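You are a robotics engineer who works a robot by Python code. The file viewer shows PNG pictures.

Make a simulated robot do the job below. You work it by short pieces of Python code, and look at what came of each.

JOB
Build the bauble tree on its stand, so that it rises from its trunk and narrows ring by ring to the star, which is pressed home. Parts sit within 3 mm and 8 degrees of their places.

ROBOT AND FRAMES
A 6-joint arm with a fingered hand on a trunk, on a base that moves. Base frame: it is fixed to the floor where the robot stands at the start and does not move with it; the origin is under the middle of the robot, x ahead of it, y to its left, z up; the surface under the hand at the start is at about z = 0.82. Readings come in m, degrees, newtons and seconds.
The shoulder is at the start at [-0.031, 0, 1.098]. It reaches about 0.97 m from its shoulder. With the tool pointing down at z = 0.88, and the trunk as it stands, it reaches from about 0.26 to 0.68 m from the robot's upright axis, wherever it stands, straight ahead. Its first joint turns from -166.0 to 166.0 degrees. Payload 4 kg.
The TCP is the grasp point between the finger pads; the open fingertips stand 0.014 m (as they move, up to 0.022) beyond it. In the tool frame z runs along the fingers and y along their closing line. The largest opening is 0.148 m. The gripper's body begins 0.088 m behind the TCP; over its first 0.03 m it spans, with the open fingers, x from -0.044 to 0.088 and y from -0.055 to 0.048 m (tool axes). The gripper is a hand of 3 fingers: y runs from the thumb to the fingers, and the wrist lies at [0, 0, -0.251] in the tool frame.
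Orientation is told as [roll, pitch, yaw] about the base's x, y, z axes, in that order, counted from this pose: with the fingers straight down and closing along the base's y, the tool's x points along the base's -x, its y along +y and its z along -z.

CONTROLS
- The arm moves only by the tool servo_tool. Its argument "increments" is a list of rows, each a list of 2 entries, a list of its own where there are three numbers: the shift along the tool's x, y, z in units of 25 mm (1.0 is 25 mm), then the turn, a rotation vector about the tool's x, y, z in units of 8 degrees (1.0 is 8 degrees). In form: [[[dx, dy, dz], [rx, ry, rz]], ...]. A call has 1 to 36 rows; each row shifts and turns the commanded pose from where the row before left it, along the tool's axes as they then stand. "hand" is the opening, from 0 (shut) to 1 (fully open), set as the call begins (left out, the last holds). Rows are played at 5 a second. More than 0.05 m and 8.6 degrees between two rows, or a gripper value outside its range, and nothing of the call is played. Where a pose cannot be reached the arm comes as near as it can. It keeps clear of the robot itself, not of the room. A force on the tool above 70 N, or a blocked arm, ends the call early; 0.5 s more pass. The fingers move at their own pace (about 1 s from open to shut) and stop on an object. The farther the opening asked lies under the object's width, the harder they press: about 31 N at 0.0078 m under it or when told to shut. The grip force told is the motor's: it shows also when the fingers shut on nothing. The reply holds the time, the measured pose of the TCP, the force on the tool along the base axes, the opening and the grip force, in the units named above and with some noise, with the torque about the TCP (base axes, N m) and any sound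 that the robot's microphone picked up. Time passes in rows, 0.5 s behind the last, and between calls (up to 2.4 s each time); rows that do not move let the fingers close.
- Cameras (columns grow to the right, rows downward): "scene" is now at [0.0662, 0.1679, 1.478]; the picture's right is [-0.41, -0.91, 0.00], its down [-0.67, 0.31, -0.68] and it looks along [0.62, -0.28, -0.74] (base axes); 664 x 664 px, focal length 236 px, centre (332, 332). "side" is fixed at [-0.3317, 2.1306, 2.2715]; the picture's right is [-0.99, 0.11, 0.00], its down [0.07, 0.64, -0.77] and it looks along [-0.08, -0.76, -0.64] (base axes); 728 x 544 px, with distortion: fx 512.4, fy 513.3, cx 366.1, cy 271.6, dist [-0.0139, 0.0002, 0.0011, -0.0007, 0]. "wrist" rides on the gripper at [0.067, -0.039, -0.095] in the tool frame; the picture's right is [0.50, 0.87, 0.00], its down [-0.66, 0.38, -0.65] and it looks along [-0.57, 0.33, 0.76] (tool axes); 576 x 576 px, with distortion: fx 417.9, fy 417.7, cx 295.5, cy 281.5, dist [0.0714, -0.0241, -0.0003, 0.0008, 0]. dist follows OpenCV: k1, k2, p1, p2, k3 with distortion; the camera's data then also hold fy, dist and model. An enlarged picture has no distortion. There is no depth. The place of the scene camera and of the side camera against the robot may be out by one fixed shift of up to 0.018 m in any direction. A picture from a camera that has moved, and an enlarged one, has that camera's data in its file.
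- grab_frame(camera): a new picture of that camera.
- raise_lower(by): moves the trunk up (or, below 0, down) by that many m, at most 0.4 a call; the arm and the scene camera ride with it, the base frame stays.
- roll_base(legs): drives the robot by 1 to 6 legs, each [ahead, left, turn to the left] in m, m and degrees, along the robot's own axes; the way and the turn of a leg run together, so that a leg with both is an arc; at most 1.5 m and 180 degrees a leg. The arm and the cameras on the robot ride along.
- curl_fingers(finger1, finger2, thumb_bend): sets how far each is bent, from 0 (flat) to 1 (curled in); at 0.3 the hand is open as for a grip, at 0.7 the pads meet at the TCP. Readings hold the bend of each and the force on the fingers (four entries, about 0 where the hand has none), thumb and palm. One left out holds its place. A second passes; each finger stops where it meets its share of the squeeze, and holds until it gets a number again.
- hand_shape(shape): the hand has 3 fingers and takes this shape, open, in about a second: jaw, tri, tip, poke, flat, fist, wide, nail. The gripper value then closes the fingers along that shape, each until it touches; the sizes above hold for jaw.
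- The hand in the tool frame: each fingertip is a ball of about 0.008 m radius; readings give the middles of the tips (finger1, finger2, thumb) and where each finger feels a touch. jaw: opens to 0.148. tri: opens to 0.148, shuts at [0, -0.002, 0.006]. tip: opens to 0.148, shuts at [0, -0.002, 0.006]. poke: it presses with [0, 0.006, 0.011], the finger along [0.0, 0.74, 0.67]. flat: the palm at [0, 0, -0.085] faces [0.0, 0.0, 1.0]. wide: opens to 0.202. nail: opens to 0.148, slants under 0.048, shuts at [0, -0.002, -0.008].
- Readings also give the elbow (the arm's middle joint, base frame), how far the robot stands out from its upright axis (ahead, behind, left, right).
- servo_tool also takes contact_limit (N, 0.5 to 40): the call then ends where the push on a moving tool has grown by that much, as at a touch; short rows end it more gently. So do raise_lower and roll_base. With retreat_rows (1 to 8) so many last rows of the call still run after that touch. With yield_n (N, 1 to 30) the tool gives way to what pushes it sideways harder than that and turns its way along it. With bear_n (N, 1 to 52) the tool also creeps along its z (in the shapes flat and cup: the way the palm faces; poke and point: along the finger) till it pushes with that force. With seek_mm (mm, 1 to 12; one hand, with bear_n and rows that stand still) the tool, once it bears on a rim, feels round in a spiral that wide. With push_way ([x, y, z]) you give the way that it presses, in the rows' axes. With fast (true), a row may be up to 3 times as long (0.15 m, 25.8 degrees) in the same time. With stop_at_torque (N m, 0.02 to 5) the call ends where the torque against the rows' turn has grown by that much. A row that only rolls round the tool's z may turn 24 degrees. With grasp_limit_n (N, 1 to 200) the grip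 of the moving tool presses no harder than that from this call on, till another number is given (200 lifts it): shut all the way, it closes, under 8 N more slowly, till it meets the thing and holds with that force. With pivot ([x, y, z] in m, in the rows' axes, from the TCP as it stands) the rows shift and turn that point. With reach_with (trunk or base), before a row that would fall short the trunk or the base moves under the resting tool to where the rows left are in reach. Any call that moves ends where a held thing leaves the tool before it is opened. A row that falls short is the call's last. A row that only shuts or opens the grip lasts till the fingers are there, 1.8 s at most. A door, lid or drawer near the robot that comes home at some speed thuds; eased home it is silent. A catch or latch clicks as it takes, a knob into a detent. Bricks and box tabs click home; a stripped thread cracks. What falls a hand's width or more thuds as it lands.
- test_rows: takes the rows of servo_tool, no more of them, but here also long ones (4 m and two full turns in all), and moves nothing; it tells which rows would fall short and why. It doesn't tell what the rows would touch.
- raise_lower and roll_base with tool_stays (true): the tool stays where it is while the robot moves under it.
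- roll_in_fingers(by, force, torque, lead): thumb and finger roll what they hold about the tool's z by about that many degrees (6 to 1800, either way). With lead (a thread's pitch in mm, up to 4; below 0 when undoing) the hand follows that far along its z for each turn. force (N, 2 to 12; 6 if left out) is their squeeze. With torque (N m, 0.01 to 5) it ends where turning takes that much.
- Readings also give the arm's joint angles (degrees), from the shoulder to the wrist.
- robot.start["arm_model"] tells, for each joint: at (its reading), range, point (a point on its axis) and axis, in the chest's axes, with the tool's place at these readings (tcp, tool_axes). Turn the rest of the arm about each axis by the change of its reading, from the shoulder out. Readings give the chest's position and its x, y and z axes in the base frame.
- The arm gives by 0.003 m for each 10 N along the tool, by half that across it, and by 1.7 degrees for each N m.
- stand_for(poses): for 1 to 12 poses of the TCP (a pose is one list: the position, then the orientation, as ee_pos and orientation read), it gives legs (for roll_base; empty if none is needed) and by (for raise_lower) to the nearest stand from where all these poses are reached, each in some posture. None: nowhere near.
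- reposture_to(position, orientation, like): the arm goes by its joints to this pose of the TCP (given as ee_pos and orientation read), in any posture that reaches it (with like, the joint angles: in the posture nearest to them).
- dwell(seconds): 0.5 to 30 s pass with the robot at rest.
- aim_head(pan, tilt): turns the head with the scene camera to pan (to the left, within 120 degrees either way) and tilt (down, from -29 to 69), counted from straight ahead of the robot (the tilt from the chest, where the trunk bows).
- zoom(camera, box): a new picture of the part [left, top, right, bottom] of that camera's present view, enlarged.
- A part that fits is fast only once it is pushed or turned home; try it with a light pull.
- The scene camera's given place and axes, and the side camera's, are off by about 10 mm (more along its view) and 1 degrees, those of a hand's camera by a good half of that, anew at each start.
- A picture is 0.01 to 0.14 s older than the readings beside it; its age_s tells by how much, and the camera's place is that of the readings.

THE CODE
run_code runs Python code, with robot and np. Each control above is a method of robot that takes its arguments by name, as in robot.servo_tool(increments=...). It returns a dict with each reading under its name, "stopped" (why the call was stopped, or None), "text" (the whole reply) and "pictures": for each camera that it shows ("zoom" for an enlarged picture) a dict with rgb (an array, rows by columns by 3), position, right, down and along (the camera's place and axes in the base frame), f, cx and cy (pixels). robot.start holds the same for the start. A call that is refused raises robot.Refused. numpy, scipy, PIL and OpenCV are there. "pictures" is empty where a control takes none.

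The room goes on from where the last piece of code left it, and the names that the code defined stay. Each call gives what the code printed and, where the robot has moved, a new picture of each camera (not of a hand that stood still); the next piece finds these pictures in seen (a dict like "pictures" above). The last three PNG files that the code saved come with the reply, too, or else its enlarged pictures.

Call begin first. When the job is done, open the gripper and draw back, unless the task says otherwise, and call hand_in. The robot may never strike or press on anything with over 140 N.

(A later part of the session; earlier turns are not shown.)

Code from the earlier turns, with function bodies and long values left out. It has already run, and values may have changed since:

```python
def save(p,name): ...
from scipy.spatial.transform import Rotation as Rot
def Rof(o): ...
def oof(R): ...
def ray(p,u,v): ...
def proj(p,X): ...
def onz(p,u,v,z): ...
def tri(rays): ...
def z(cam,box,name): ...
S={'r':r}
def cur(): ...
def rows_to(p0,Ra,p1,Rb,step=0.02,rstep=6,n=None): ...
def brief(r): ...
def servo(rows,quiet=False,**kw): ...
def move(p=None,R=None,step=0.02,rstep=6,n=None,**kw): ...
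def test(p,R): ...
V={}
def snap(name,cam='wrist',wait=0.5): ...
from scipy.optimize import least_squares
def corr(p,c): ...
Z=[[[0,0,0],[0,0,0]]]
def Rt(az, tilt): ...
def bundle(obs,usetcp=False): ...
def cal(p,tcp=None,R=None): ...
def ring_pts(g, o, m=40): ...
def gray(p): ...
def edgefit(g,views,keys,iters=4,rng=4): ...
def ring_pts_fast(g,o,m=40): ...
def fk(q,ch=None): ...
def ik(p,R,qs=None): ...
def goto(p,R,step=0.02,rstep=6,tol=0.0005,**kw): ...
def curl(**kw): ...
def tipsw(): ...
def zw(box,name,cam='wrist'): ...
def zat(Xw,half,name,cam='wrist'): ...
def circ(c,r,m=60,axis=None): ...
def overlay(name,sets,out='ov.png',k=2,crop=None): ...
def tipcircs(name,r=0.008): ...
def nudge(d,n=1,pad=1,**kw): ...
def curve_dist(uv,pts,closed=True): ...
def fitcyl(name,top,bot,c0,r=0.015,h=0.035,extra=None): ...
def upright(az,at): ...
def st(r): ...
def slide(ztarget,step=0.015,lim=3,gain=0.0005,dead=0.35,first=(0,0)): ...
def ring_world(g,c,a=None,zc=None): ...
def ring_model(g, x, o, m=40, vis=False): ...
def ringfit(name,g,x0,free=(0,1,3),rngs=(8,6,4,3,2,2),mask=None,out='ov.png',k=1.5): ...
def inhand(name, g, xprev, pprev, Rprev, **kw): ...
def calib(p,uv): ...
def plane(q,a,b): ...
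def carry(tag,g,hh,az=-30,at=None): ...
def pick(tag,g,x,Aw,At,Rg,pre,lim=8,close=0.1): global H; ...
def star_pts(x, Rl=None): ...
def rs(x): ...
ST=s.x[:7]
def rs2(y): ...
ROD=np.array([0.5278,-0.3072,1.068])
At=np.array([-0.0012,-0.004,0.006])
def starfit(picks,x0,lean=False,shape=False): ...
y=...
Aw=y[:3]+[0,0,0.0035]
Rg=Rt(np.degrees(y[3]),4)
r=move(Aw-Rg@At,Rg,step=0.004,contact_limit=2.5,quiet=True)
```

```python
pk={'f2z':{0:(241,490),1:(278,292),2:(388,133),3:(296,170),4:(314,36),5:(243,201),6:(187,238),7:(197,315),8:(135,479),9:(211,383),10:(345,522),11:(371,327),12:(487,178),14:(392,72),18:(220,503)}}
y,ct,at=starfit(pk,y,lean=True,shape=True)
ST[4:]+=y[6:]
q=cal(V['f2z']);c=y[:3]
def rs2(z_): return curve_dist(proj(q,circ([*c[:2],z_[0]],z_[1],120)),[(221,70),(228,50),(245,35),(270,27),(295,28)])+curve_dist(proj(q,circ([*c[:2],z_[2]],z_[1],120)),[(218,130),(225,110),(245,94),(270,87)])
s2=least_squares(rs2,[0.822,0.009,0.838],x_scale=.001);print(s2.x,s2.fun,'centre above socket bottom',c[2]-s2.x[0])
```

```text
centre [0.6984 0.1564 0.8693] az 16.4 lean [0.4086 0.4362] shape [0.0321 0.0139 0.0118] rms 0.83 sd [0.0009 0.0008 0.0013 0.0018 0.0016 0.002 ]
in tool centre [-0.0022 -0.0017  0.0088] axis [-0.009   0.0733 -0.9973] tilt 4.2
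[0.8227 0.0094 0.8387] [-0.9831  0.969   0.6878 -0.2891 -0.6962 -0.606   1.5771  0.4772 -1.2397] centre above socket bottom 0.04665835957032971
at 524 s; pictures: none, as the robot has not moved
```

```python
p,R=cur()
r=nudge(R@[-0.001,0.0024,-0.0007],n=2,pad=2,quiet=True);st(r)
r=servo(Z*4,hand=0.24,grasp_limit_n=7,quiet=True);st(r);print(r['fingertips'])
snap('f3');zw([170,170,390,390],'f3z')
if max(r['finger forces'])<0.4:
    r=servo(Z*8,hand=0.0,quiet=True);st(r);print(r['fingertips'],r.get('touch'),r['gripper_force'],r['opening'])
    snap('f4');zw([170,170,390,390],'f4z')
```

```text
pos [0.703, 0.1575, 0.8793] ori [3.9, 0.0, -73.9] Fm [0.38, 0.04, 0.03] T [0.0, -0.01, 0.01] ff [0.0, 0.1, 0.0, 0.0, 0.0, 0.0] None
pos [0.703, 0.1576, 0.8792] ori [3.9, 0.0, -73.9] Fm [-0.16, 0.1, -0.11] T [0.01, 0.02, 0.01] ff [0.0, 0.0, 0.1, 0.0, 0.0, 0.1] None
[[0.0221, 0.0131, 0.0065], [-0.0219, 0.0121, 0.0057], [0.0007, -0.0259, 0.0055]]
pos [0.7028, 0.1575, 0.8792] ori [3.9, 0.0, -73.9] Fm [-0.2, 0.13, 0.06] T [-0.03, 0.01, -0.01] ff [4.7, 4.0, 0.0, 0.1, 9.2, 0.0] None
[[0.0087, 0.0063, 0.0047], [-0.0082, 0.0065, 0.0055], [0.0005, -0.0165, 0.0062]] [[0.0078, 0.0, 0.0048], [-0.0085, 0.0011, 0.0041], [-0.0002, -0.0126, 0.0073]] 7.3 0.0122
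at 530 s; pictures: scene, wrist, side, f3z.png, f4.png, f4z.png
```

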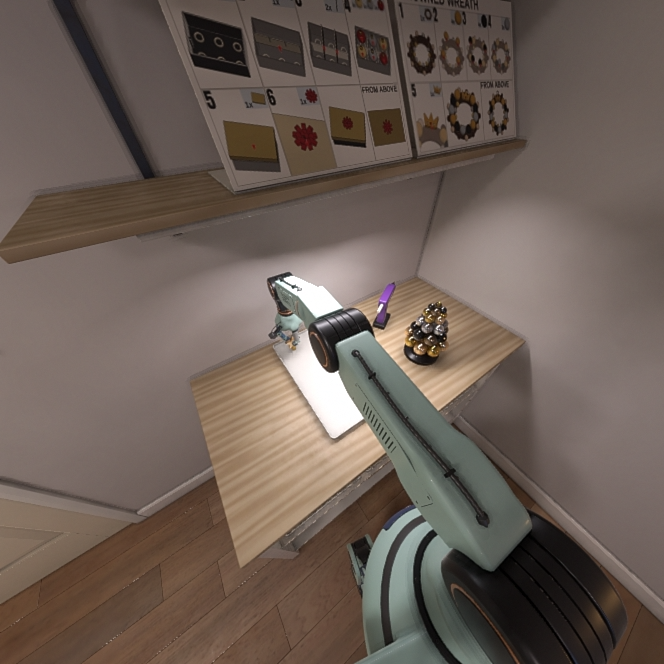

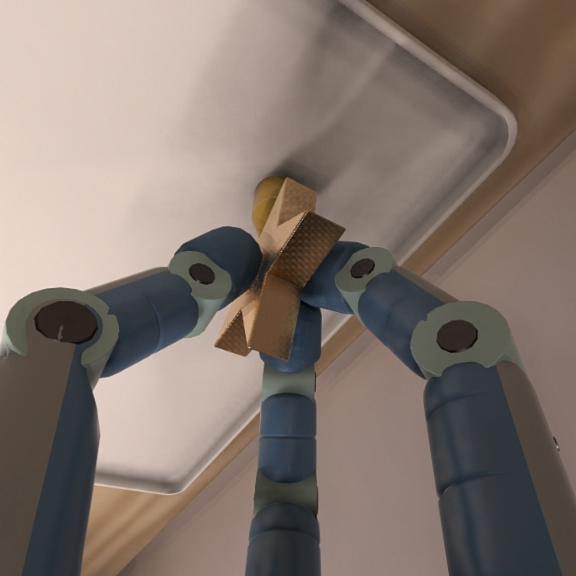

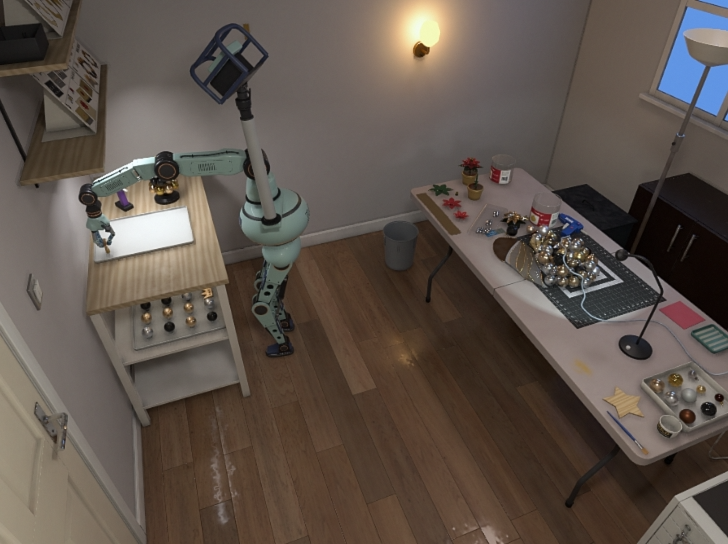

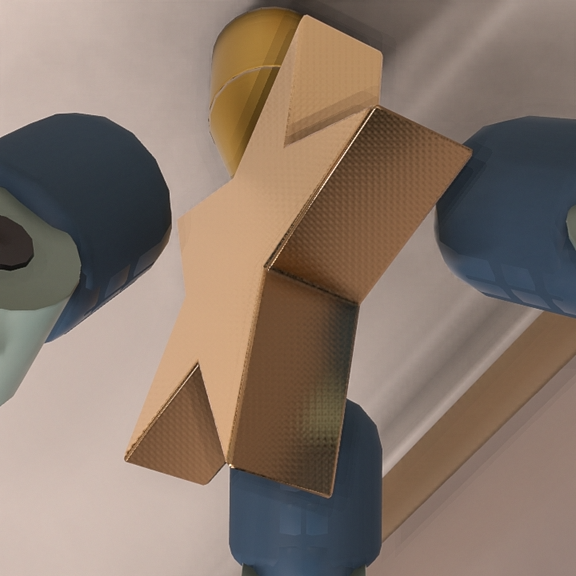

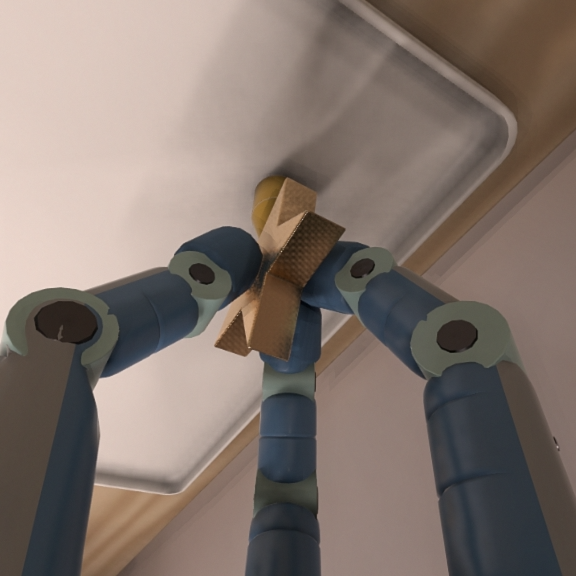

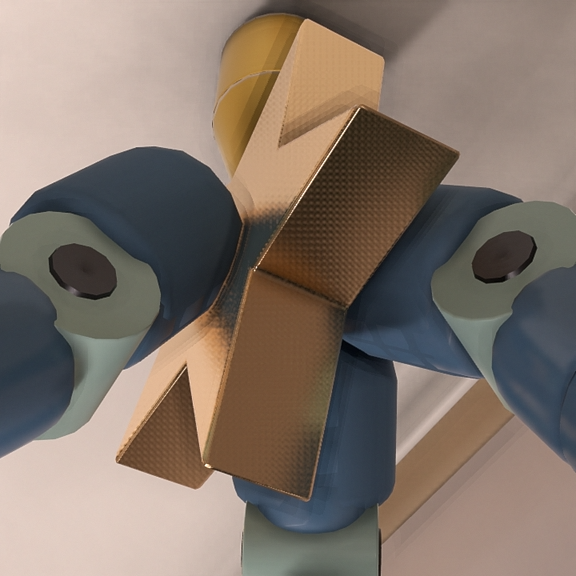

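```python
y,ct,at=starfit({'f4z':{0:(203,463),1:(251,270),2:(359,105),3:(279,148),4:(304,18),8:(115,461),9:(187,361),10:(310,502),11:(346,310),12:(460,153),14:(385,58),18:(200,489)}},y,lean=True)
r=nudge([0,0,0.012],n=4,pad=3,quiet=True);st(r);print(r['fingertips'],r.get('touch'))
S['r']=robot.dwell(seconds=3)
snap('f5');zw([170,170,390,390],'f5z');st(S['r'])
```

```text
centre [0.6991 0.1553 0.8698] az 16.9 lean [ 1.5536 -2.19  ] shape [0.0321 0.0139 0.0118] rms 0.97 sd [0.0001 0.0001 0.0001 0.0019 0.0019 0.0022]
in tool centre [-0.0011 -0.0048  0.0092] axis [-0.0154  0.0238 -0.9996] tilt 1.4
pos [0.7027, 0.1587, 0.8905] ori [3.9, 0.0, -73.9] Fm [0.28, -0.14, 0.01] T [-0.02, -0.01, -0.04] ff [4.9, 4.4, 0.0, 0.1, 9.5, 0.1] None
[[0.0087, 0.0063, 0.0047], [-0.0093, 0.006, 0.0044], [0.0, -0.0176, 0.0059]] [[0.0088, 0.0003, 0.0049], [-0.009, -0.0006, 0.005], [0.0, -0.012, 0.0064]]
pos [0.7027, 0.1587, 0.8905] ori [3.9, 0.0, -73.9] Fm [0.08, 0.53, -0.08] T [-0.03, -0.02, 0.02] ff [5.0, 4.4, 0.1, 0.0, 9.3, 0.1] None
at 535 s; pictures: scene, wrist, side, f5.png, f5z.png
```

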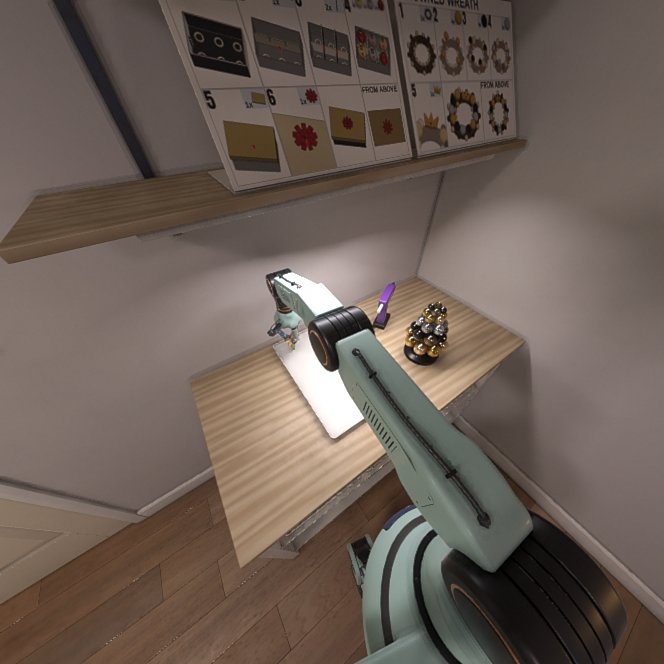

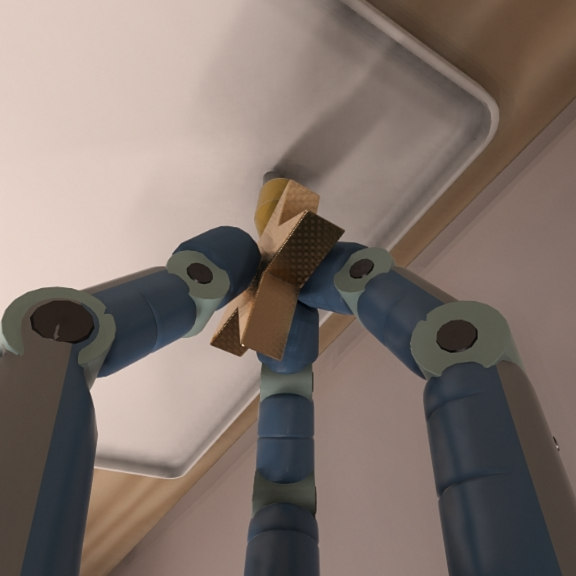

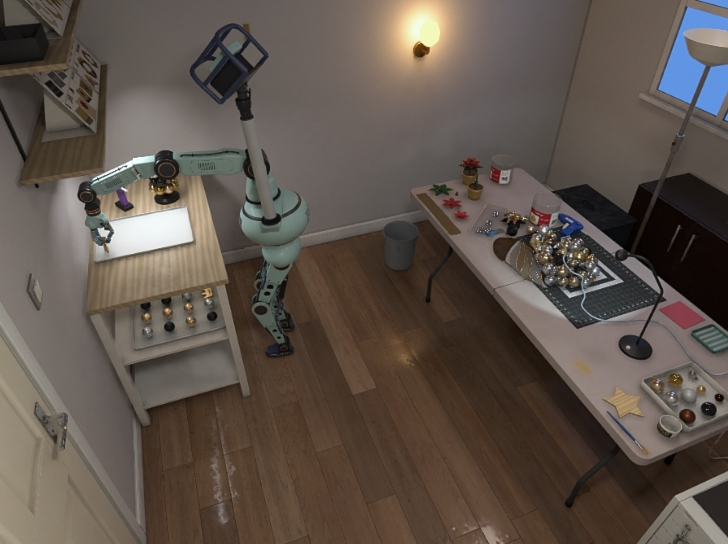

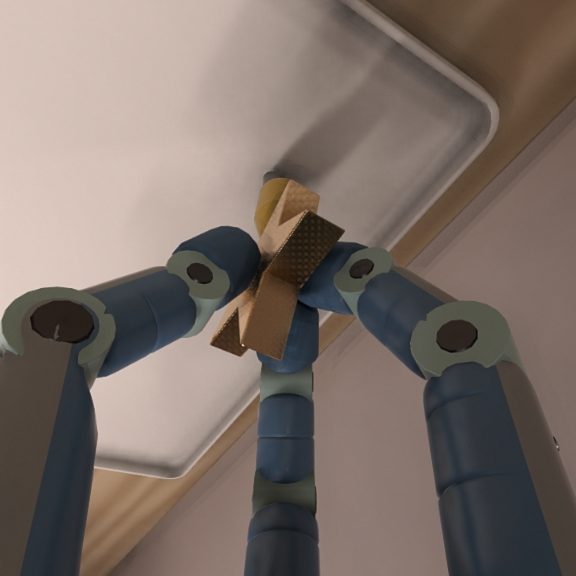

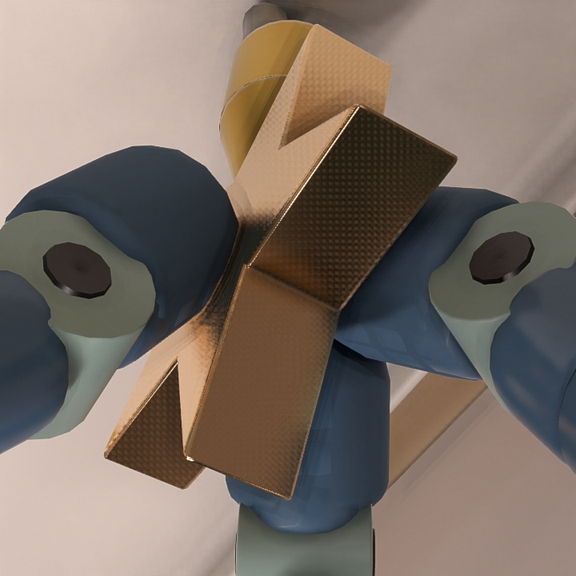

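```python
y,ct,at=starfit({'f5z':{0:(183,457),1:(246,265),2:(356,103),3:(281,148),4:(315,23),8:(103,457),9:(178,359),10:(291,500),11:(339,309),12:(458,158),14:(392,66),18:(186,490)}},y+np.r_[0.001,0,0.012,np.zeros(6)],lean=True)
Ru=upright(16,at);bt=ct-at*0.0467
r=move([0.62,0.13,0.95],Rt(16,2),step=0.012,quiet=True);st(r)
if not r['stopped']: r=move([0.47,-0.03,1.03],Ru,step=0.018,quiet=True);st(r)
if not r['stopped']: r=move([0.45,-0.18,1.15],Ru,step=0.018,quiet=True);st(r)
if not r['stopped']: r=goto(ROD+[0,0,0.025]-Ru@bt,Ru,step=0.012)
snap('f6');zw([170,130,410,370],'f6z');print(S['r']['joint angles'],S['r']['finger forces'])
```

```text
centre [0.6986 0.1563 0.8814] az 15.6 lean [ 2.295  -5.0735] shape [0.0321 0.0139 0.0118] rms 0.86 sd [0.0001 0.0001 0.0001 0.0019 0.0019 0.0022]
in tool centre [-0.0011 -0.0053  0.0088] axis [-0.0139 -0.0281 -0.9995] tilt -1.6
pos [0.6201, 0.1296, 0.9492] ori [2.2, -0.2, -74.4] Fm None T [-0.02, 0.02, -0.03] ff [4.9, 4.4, 0.0, 0.0, 9.4, 0.1] None
pos [0.4674, -0.0289, 1.0296] ori [-1.5, -0.6, -73.7] Fm None T [-0.04, 0.0, 0.0] ff [5.0, 4.4, 0.0, 0.1, 9.3, 0.0] None
pos [0.4512, -0.1808, 1.1508] ori [-1.8, -0.9, -74.3] Fm None T [0.0, 0.01, 0.03] ff [4.8, 4.3, 0.0, 0.0, 9.1, 0.0] None
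t 547.8 pos [0.5334, -0.3056, 1.1483] ori [-1.6, -0.8, -73.9] F [-1.0, -0.4, 0.8] T [-0.01, 0.0, 0.0] open 0.0128 gf 7.3 stop None
   >> touch: [[0.008, 0.0005, 0.0047], [-0.0092, 0.0001, 0.005], [0.0007, -0.012, 0.0062]]
   >> joints allow a turn about the tool's z of: [210.0, -120.0]
[29.6, 37.7, 0.0, 57.5, 0.5, 81.2, -45.7] [5.2, 4.2, 0.1, 0.1, 9.4, 0.1]
at 548 s; pictures: scene, wrist, side, f6.png, f6z.png
```

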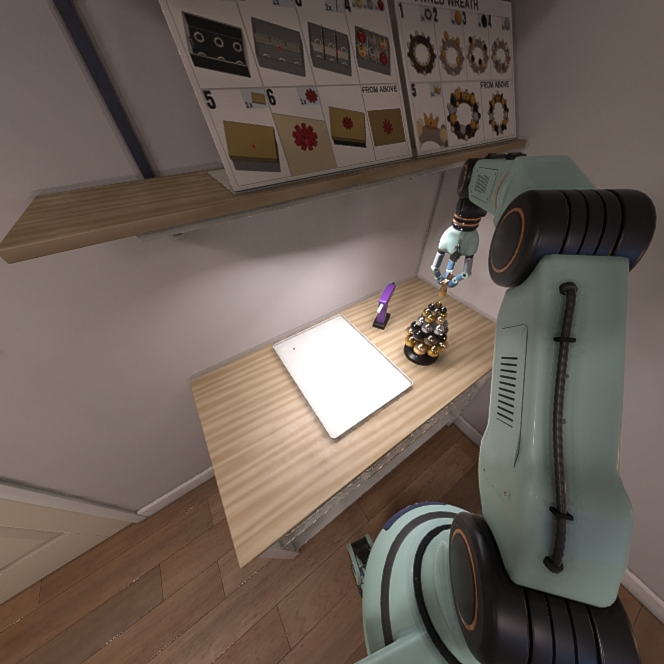

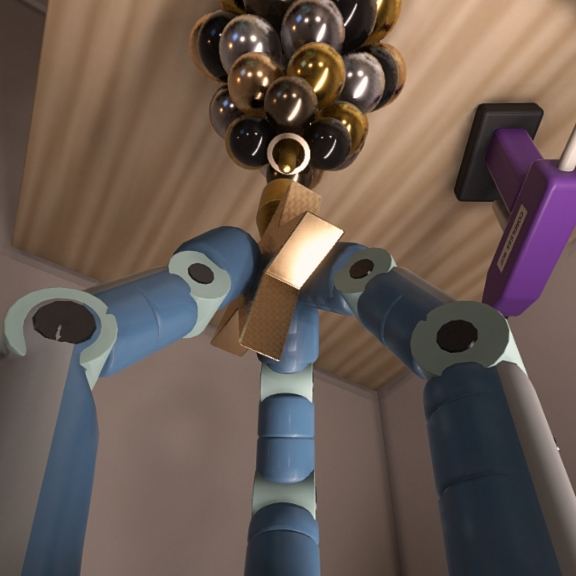

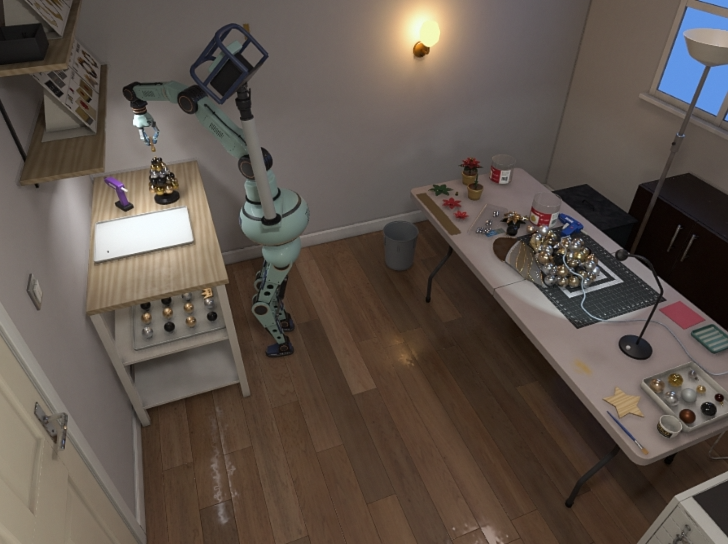

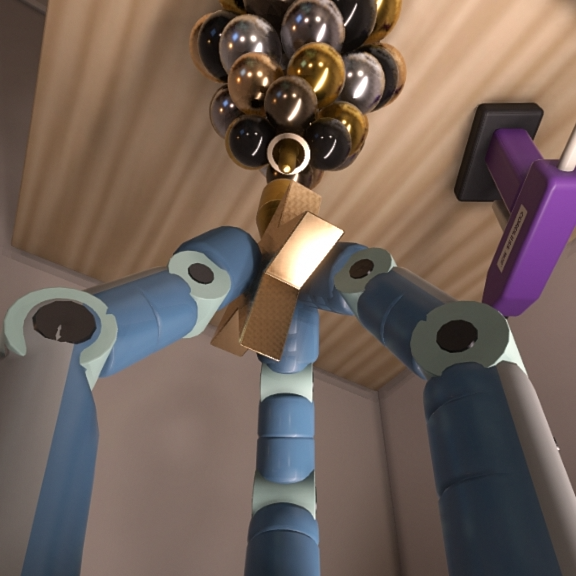

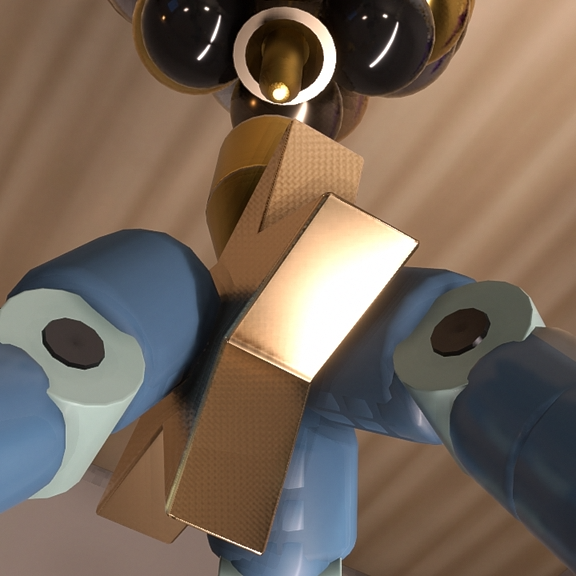

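```python
p,R=cur()
y,ct,at=starfit({'f6z':{0:(165,513),1:(226,342),2:(328,193),3:(259,233),4:(293,120),8:(95,514),9:(162,425),10:(262,555),11:(310,382),12:(420,244),14:(364,158),18:(169,544)}},np.r_[p+R@ct,np.radians(16)],lean=True)
bt=ct-at*0.0467;q=cal(V['f6z'])
tip=onz(q,281,94,1.0685);hub=onz(q,285,56,1.0556);print('socket bottom',p+R@bt,'tip',tip,'hub',hub,'axis',R@at)
def rs3(x): return curve_dist(proj(q,circ(x,0.0098,120)),[(233,55),(285,7),(336,55),(284,104),(248,20),(322,20),(322,89),(248,89)])
print(least_squares(rs3,hub,x_scale=.001).x)
a=R@at
overlay('f6z',[circ(p+R@bt,.0094,90,a),circ(p+R@bt+a*.016,.0094,90,a),np.array([p+R@bt-a*s_ for s_ in np.linspace(0,.04,21)])],k=2)
zat([0.70,0.157,0.83],30,'peg','scene')
```

```text
centre [ 0.529  -0.3086  1.1395] az 15.2 lean [ 0.5656 -0.739 ] shape [0.0321 0.0139 0.0118] rms 1.17 sd [0.0001 0.0001 0.0002 0.0021 0.0021 0.0023]
in tool centre [-0.0016 -0.0049  0.0091] axis [-0.0199 -0.043  -0.9989] tilt -2.5
socket bottom [ 0.5296 -0.3081  1.0928] tip [ 0.5287 -0.3073  1.0685] hub [ 0.5276 -0.3061  1.0556] axis [-0.0129 -0.0099  0.9999]
[ 0.5273 -0.3058  1.057 ]
at 548 s; pictures: ov.png, peg.png
```

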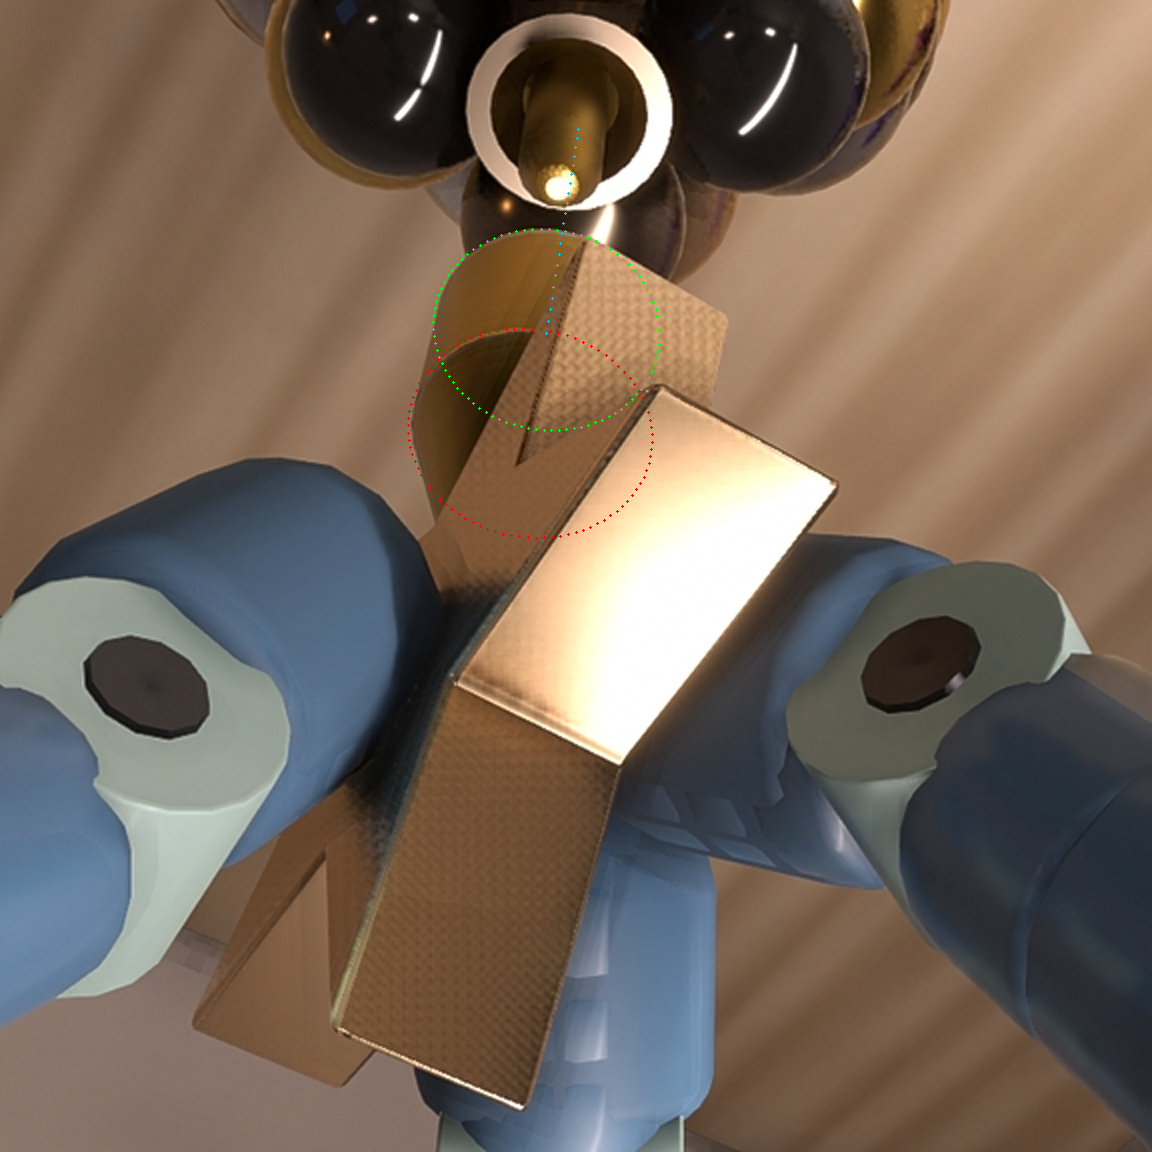

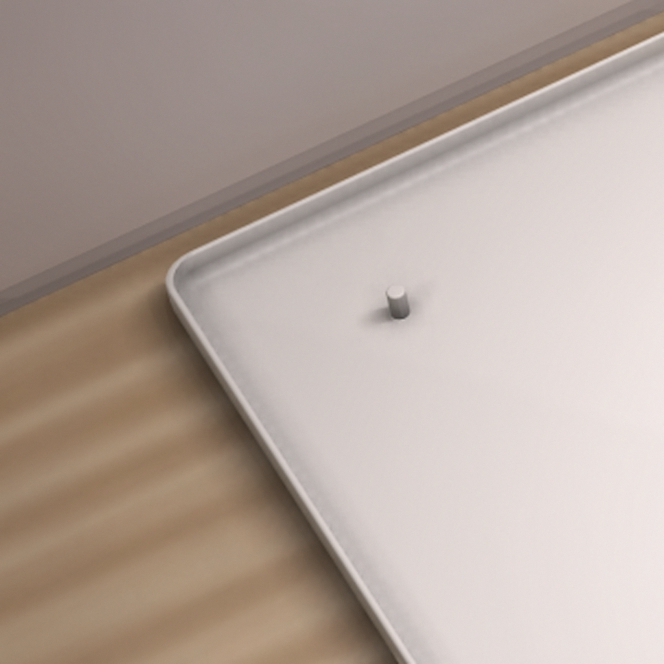

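```python
Ru=upright(16,at);rod=np.array([0.5277,-0.3062,1.07])
r=move(rod+[0,0,0.009]-Ru@bt,Ru,n=4,quiet=True);st(r)
snap('f7');zw([200,130,400,330],'f7z');zw([170,130,410,370],'f7y');p,R=cur();a=R@at;print(p+R@bt,a)
overlay('f7z',[circ(p+R@bt,.0094,90,a),circ([*rod[:2],1.057],.0098,90),np.array([p+R@bt-a*s_ for s_ in np.linspace(0,.03,16)])],k=2)
zat([0.528,-0.307,1.09],18,'f7s','scene')
```

```text
pos [0.5331, -0.3041, 1.1346] ori [-2.3, -1.1, -74.4] Fm None T [-0.01, -0.01, -0.03] ff [5.3, 4.3, 0.1, 0.0, 9.5, 0.1] None
[ 0.5286 -0.3069  1.0794] [-0.0043 -0.0019  1.    ]
at 550 s; pictures: scene, wrist, side, f7y.png, ov.png, f7s.png
```

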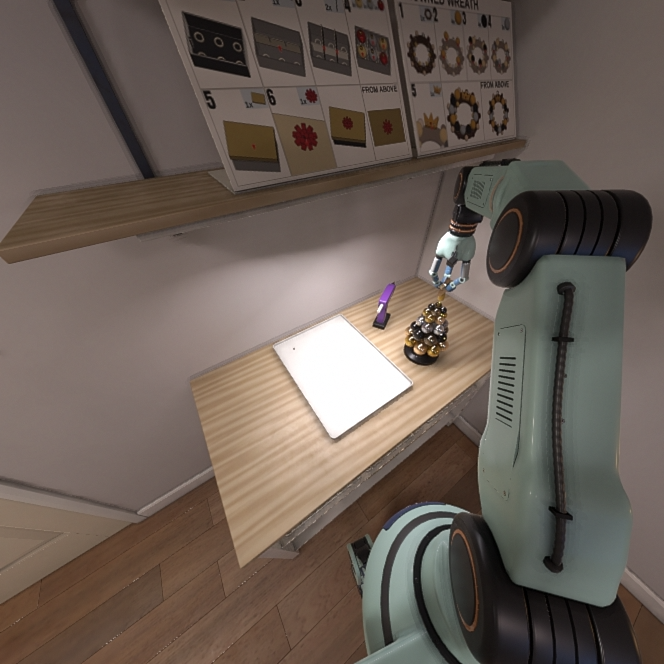

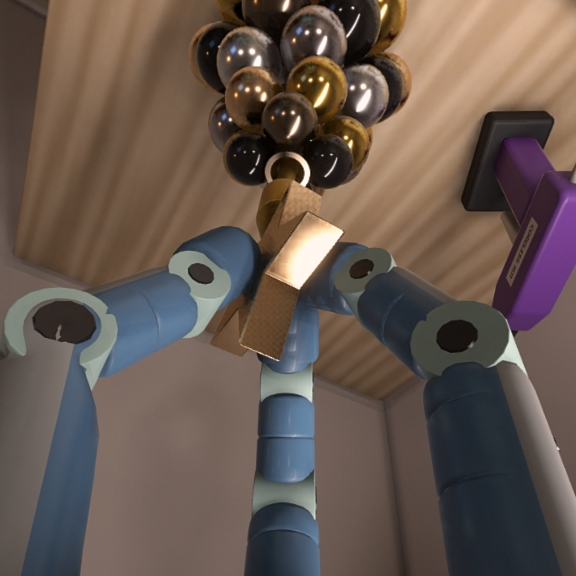

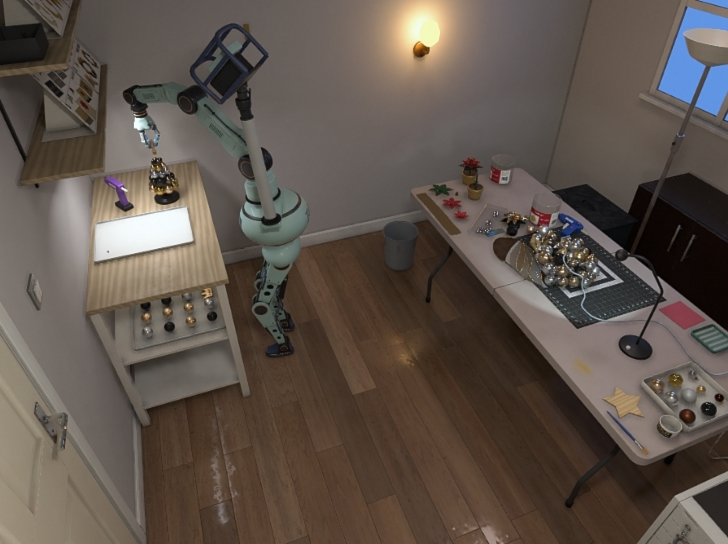

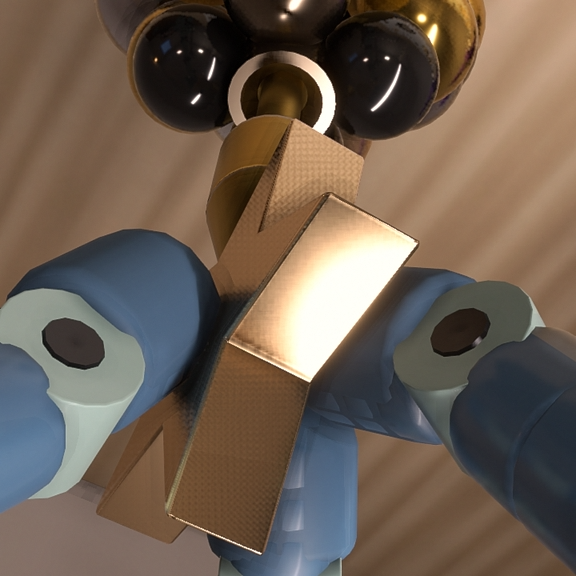

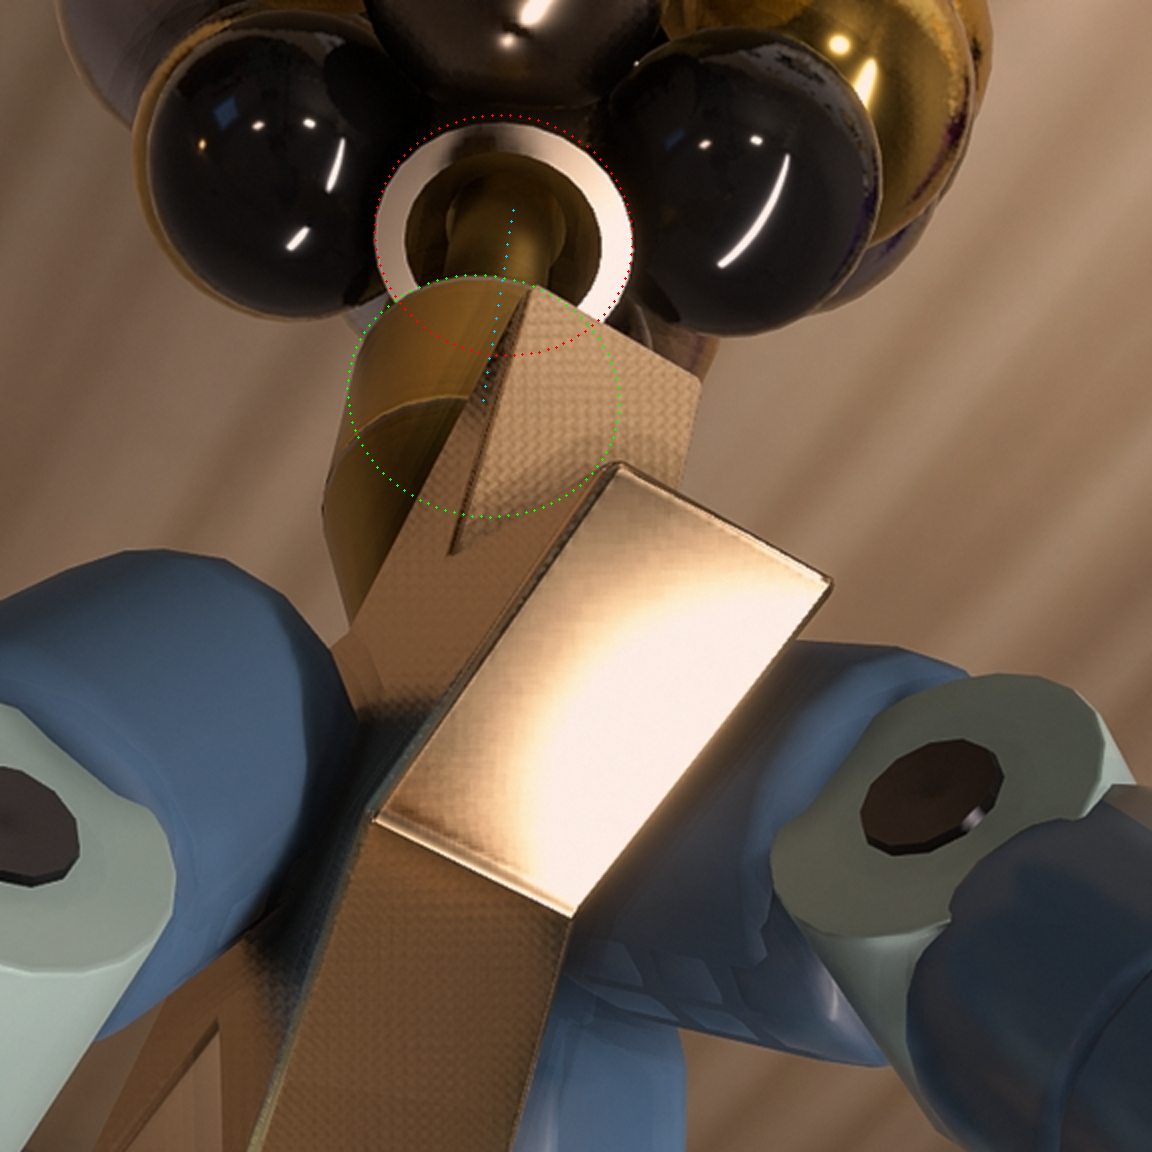

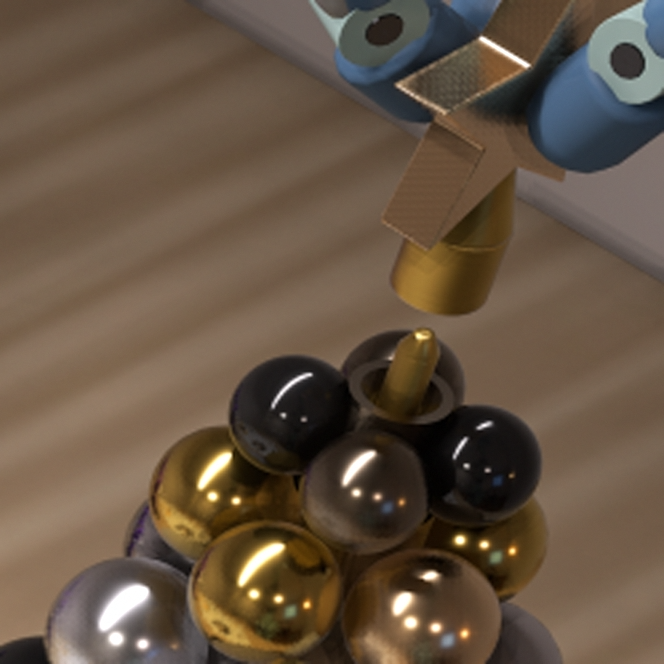

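```python
import inspect
r=robot.dwell(seconds=1.0); S['r']=r
print(r['text'])
p,R=cur(); print(p, p+R@bt, R@at)
zat([0.528,-0.307,1.09],25,'s_pre','scene')
```

```text
time_s: 550.9
ee_pos: [0.533, -0.3039, 1.1349]
orientation: [-2.2, -1.1, -74.4]
force: [-0.8, -0.4, -0.2]
mean force: [-0.17, 0.0, -0.07]
ft_torque: [-0.02, 0.02, -0.03]
opening: 0.0128
gripper_force: 7.0
shape: jaw
bend: [0.7, 0.69, 0.66]
finger forces: [5.2, 4.3, 0.0, 0.1, 9.5, 0.0]
fingertips: [[0.0087, 0.0063, 0.0047], [-0.0085, 0.0059, 0.0051], [-0.0001, -0.0174, 0.0062]]
touch: [[0.0079, -0.0009, 0.0055], [-0.0092, -0.0008, 0.0046], [-0.0006, -0.012, 0.0059]]
joint angles: [29.2, 37.9, 0.0, 59.5, -0.1, 79.4, -44.7]
elbow: [0.2372, -0.1259, 1.4158]
trunk travel left (down, up): [-0.31, 0.007]
robot x, y, heading: [-0.0009, -0.0027, 0.1]
stands out: [0.595, 0.26, 0.355, 0.352]
chest position: [-0.0392, -0.0005, 1.1649]
chest axes: [[0.9967, 0.0, -0.0811], [0.0, 1.0, 0.0], [0.0811, 0.0, 0.9967]]
head pan, tilt: [-17.9, 45.0]
[ 0.533  -0.3039  1.1349] [ 0.5286 -0.3069  1.0794] [-0.0043 -0.0019  1.    ]
at 551 s; pictures: scene, wrist, side, s_pre.png
```

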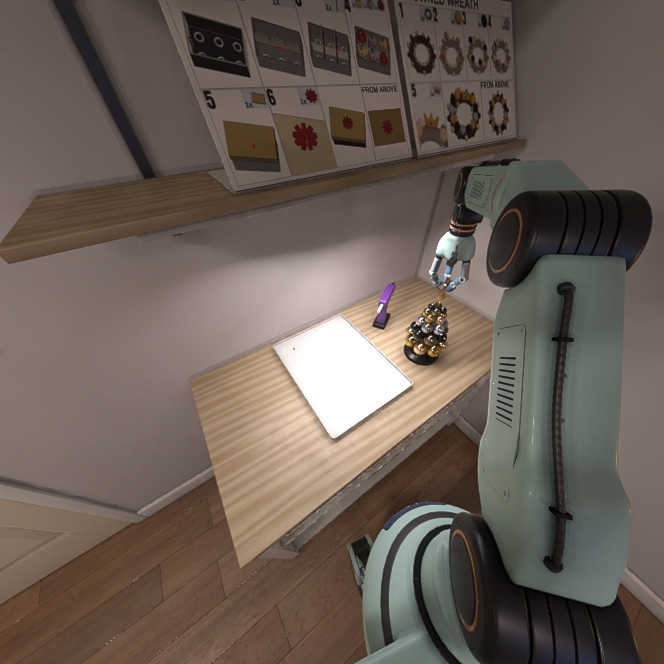

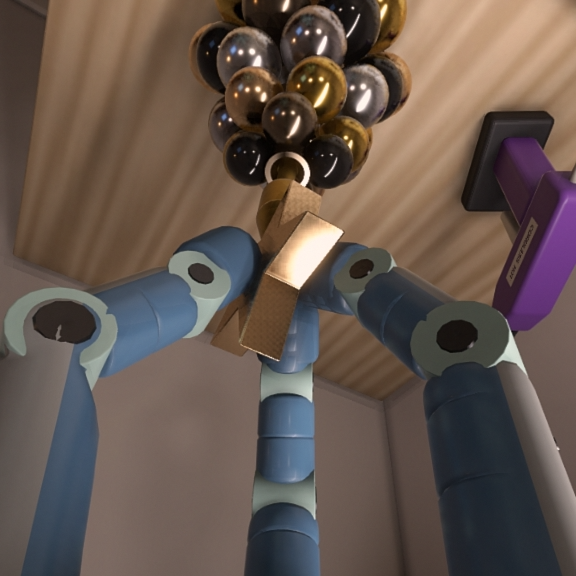

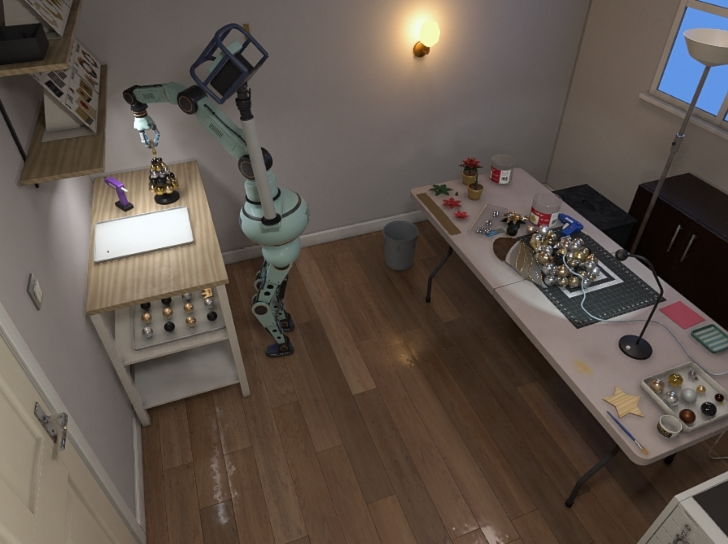

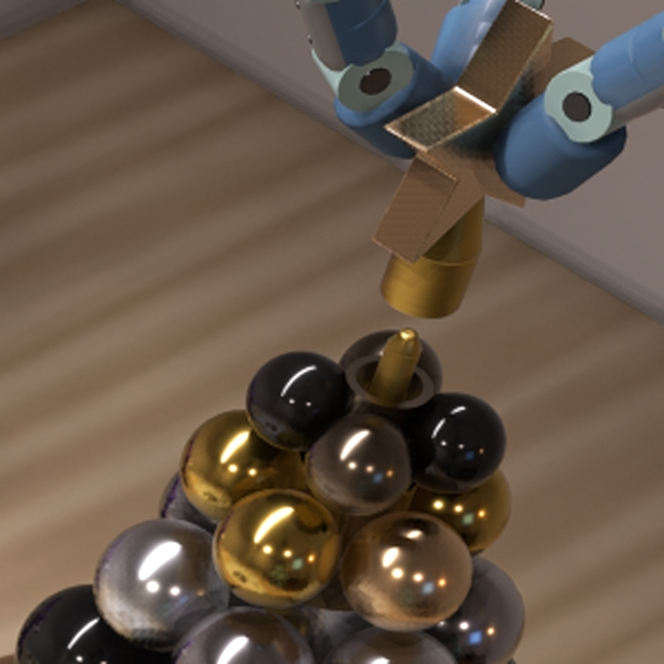

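```python
r=nudge([-0.0007,0.0003,-0.005],n=2,pad=4,contact_limit=3,quiet=True); st(r)
for i in range(3):
    r=nudge([0,0,-0.003],n=2,pad=4,contact_limit=3,quiet=True); st(r)
    if r['stopped'] or np.linalg.norm(r['mean force'])>1.5: break
p,R=cur(); print(p, p+R@bt)
zat([0.528,-0.307,1.08],25,'s_a','scene')
```

```text
pos [0.5311, -0.3042, 1.1271] ori [-2.2, -1.1, -74.4] Fm [-0.07, -0.07, -0.28] T [0.01, 0.03, 0.03] ff [5.1, 4.3, 0.1, 0.0, 9.4, 0.0] None
pos [0.531, -0.3032, 1.1277] ori [-2.2, -1.1, -74.4] Fm [0.35, 0.18, -0.18] T [0.01, 0.0, 0.03] ff [5.2, 4.3, 0.1, 0.1, 9.6, 0.0] None
pos [0.5329, -0.3035, 1.1222] ori [-2.2, -1.1, -74.4] Fm [0.01, -0.25, -0.3] T [0.0, 0.03, 0.0] ff [5.2, 4.3, 0.1, 0.0, 9.5, 0.0] None
pos [0.5324, -0.3041, 1.1206] ori [-2.2, -1.1, -74.4] Fm [-0.19, -0.28, 0.08] T [-0.02, -0.02, -0.03] ff [5.2, 4.3, 0.0, 0.1, 9.5, 0.0] None
[ 0.5324 -0.3041  1.1206] [ 0.528  -0.3071  1.0651]
at 557 s; pictures: scene, wrist, side, s_a.png
```

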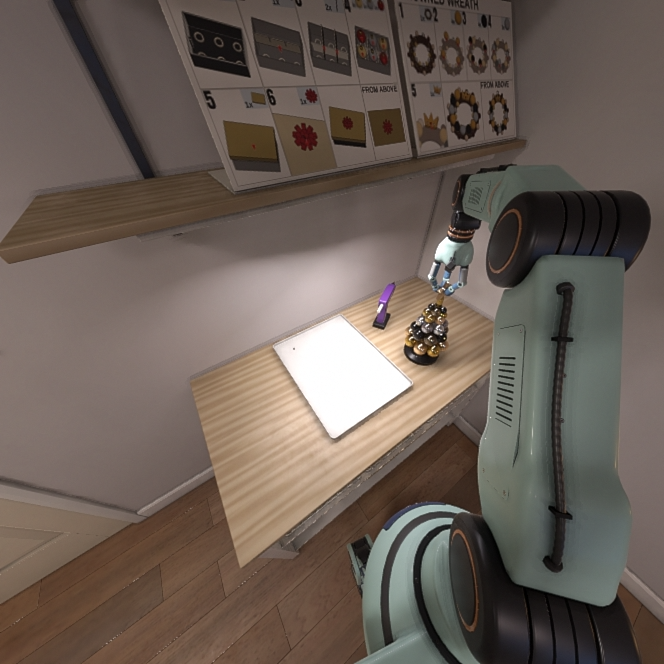

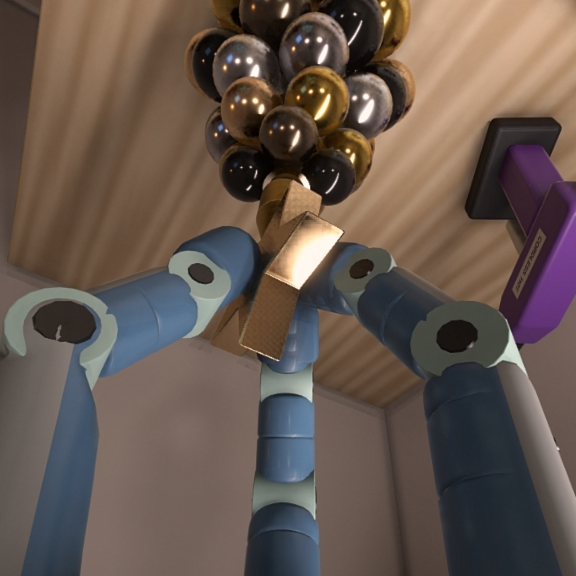

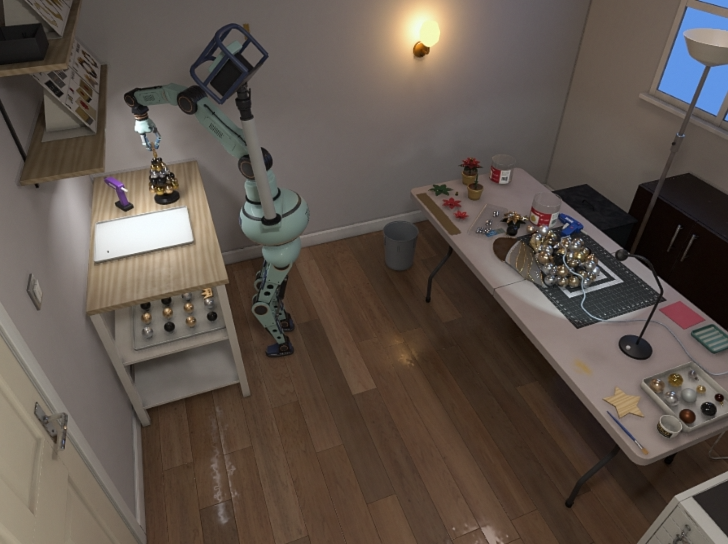

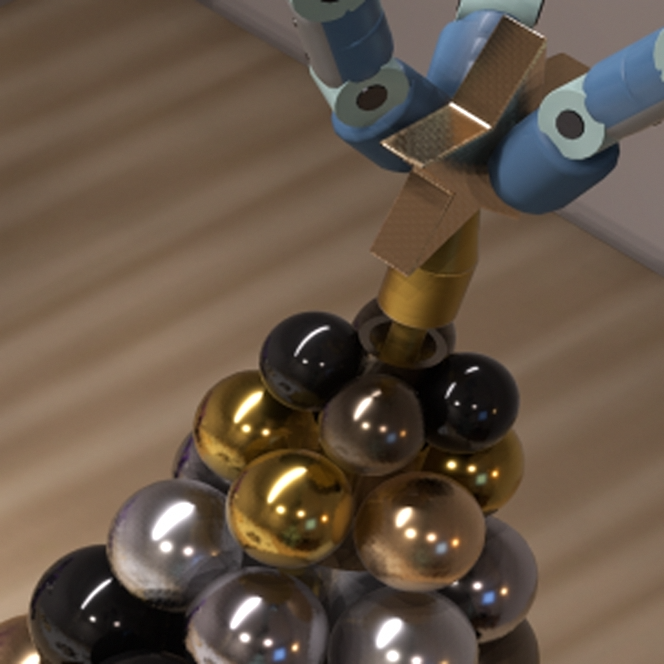

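```python
def extra(r):
    known=('time_s','ee_pos','orientation','force','mean force','touch','ft_torque','opening','gripper_force','shape','bend','finger forces','fingertips','joint angles','elbow','trunk travel','robot x','stands out','chest','head pan')
    for l in r['text'].split('\n'):
        if not l.startswith(known): print('   >>',l)
for i in range(6):
    r=nudge([0,0,-0.002],n=2,pad=4,contact_limit=3,quiet=True); st(r); extra(r)
    if r['stopped'] or np.linalg.norm(r['mean force'])>1.5: break
p,R=cur(); print(p, p+R@bt)
zat([0.528,-0.307,1.08],25,'s_b','scene')
```

```text
pos [0.5308, -0.3031, 1.1179] ori [-2.2, -1.1, -74.4] Fm [0.17, -0.32, 0.28] T [-0.05, -0.03, 0.03] ff [5.0, 4.5, 0.0, 0.0, 9.4, 0.1] None
   >> joints allow a turn about the tool's z of: [210.0, -120.0]
pos [0.5313, -0.3044, 1.1156] ori [-2.2, -1.2, -74.4] Fm [0.41, -0.41, 0.56] T [-0.01, -0.02, 0.02] ff [5.1, 4.7, 0.0, 0.1, 9.4, 0.1] None
   >> joints allow a turn about the tool's z of: [210.0, -120.0]
pos [0.5307, -0.3035, 1.1142] ori [-2.2, -1.2, -74.4] Fm [0.72, -0.33, 0.21] T [-0.06, -0.07, -0.01] ff [5.2, 5.1, 0.0, 0.0, 9.5, 0.1] None
   >> joints allow a turn about the tool's z of: [210.0, -120.0]
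pos [0.5311, -0.3032, 1.1118] ori [-2.2, -1.1, -74.4] Fm [0.42, -0.4, 0.53] T [0.03, -0.05, 0.04] ff [5.1, 5.2, 0.1, 0.0, 9.4, 0.1] None
   >> joints allow a turn about the tool's z of: [210.0, -120.0]
pos [0.531, -0.3036, 1.1093] ori [-2.2, -1.2, -74.4] Fm [0.37, -0.49, 0.0] T [-0.04, -0.04, 0.02] ff [5.1, 4.7, 0.0, 0.0, 9.3, 0.1] None
   >> joints allow a turn about the tool's z of: [210.0, -120.0]
pos [0.5329, -0.3037, 1.1072] ori [-2.2, -1.1, -74.4] Fm [0.3, -0.3, 0.09] T [-0.02, -0.07, 0.02] ff [5.0, 4.6, 0.0, 0.0, 9.4, 0.0] None
   >> joints allow a turn about the tool's z of: [210.0, -120.0]
[ 0.5329 -0.3037  1.1072] [ 0.5285 -0.3067  1.0517]
at 565 s; pictures: scene, wrist, side, s_b.png
```

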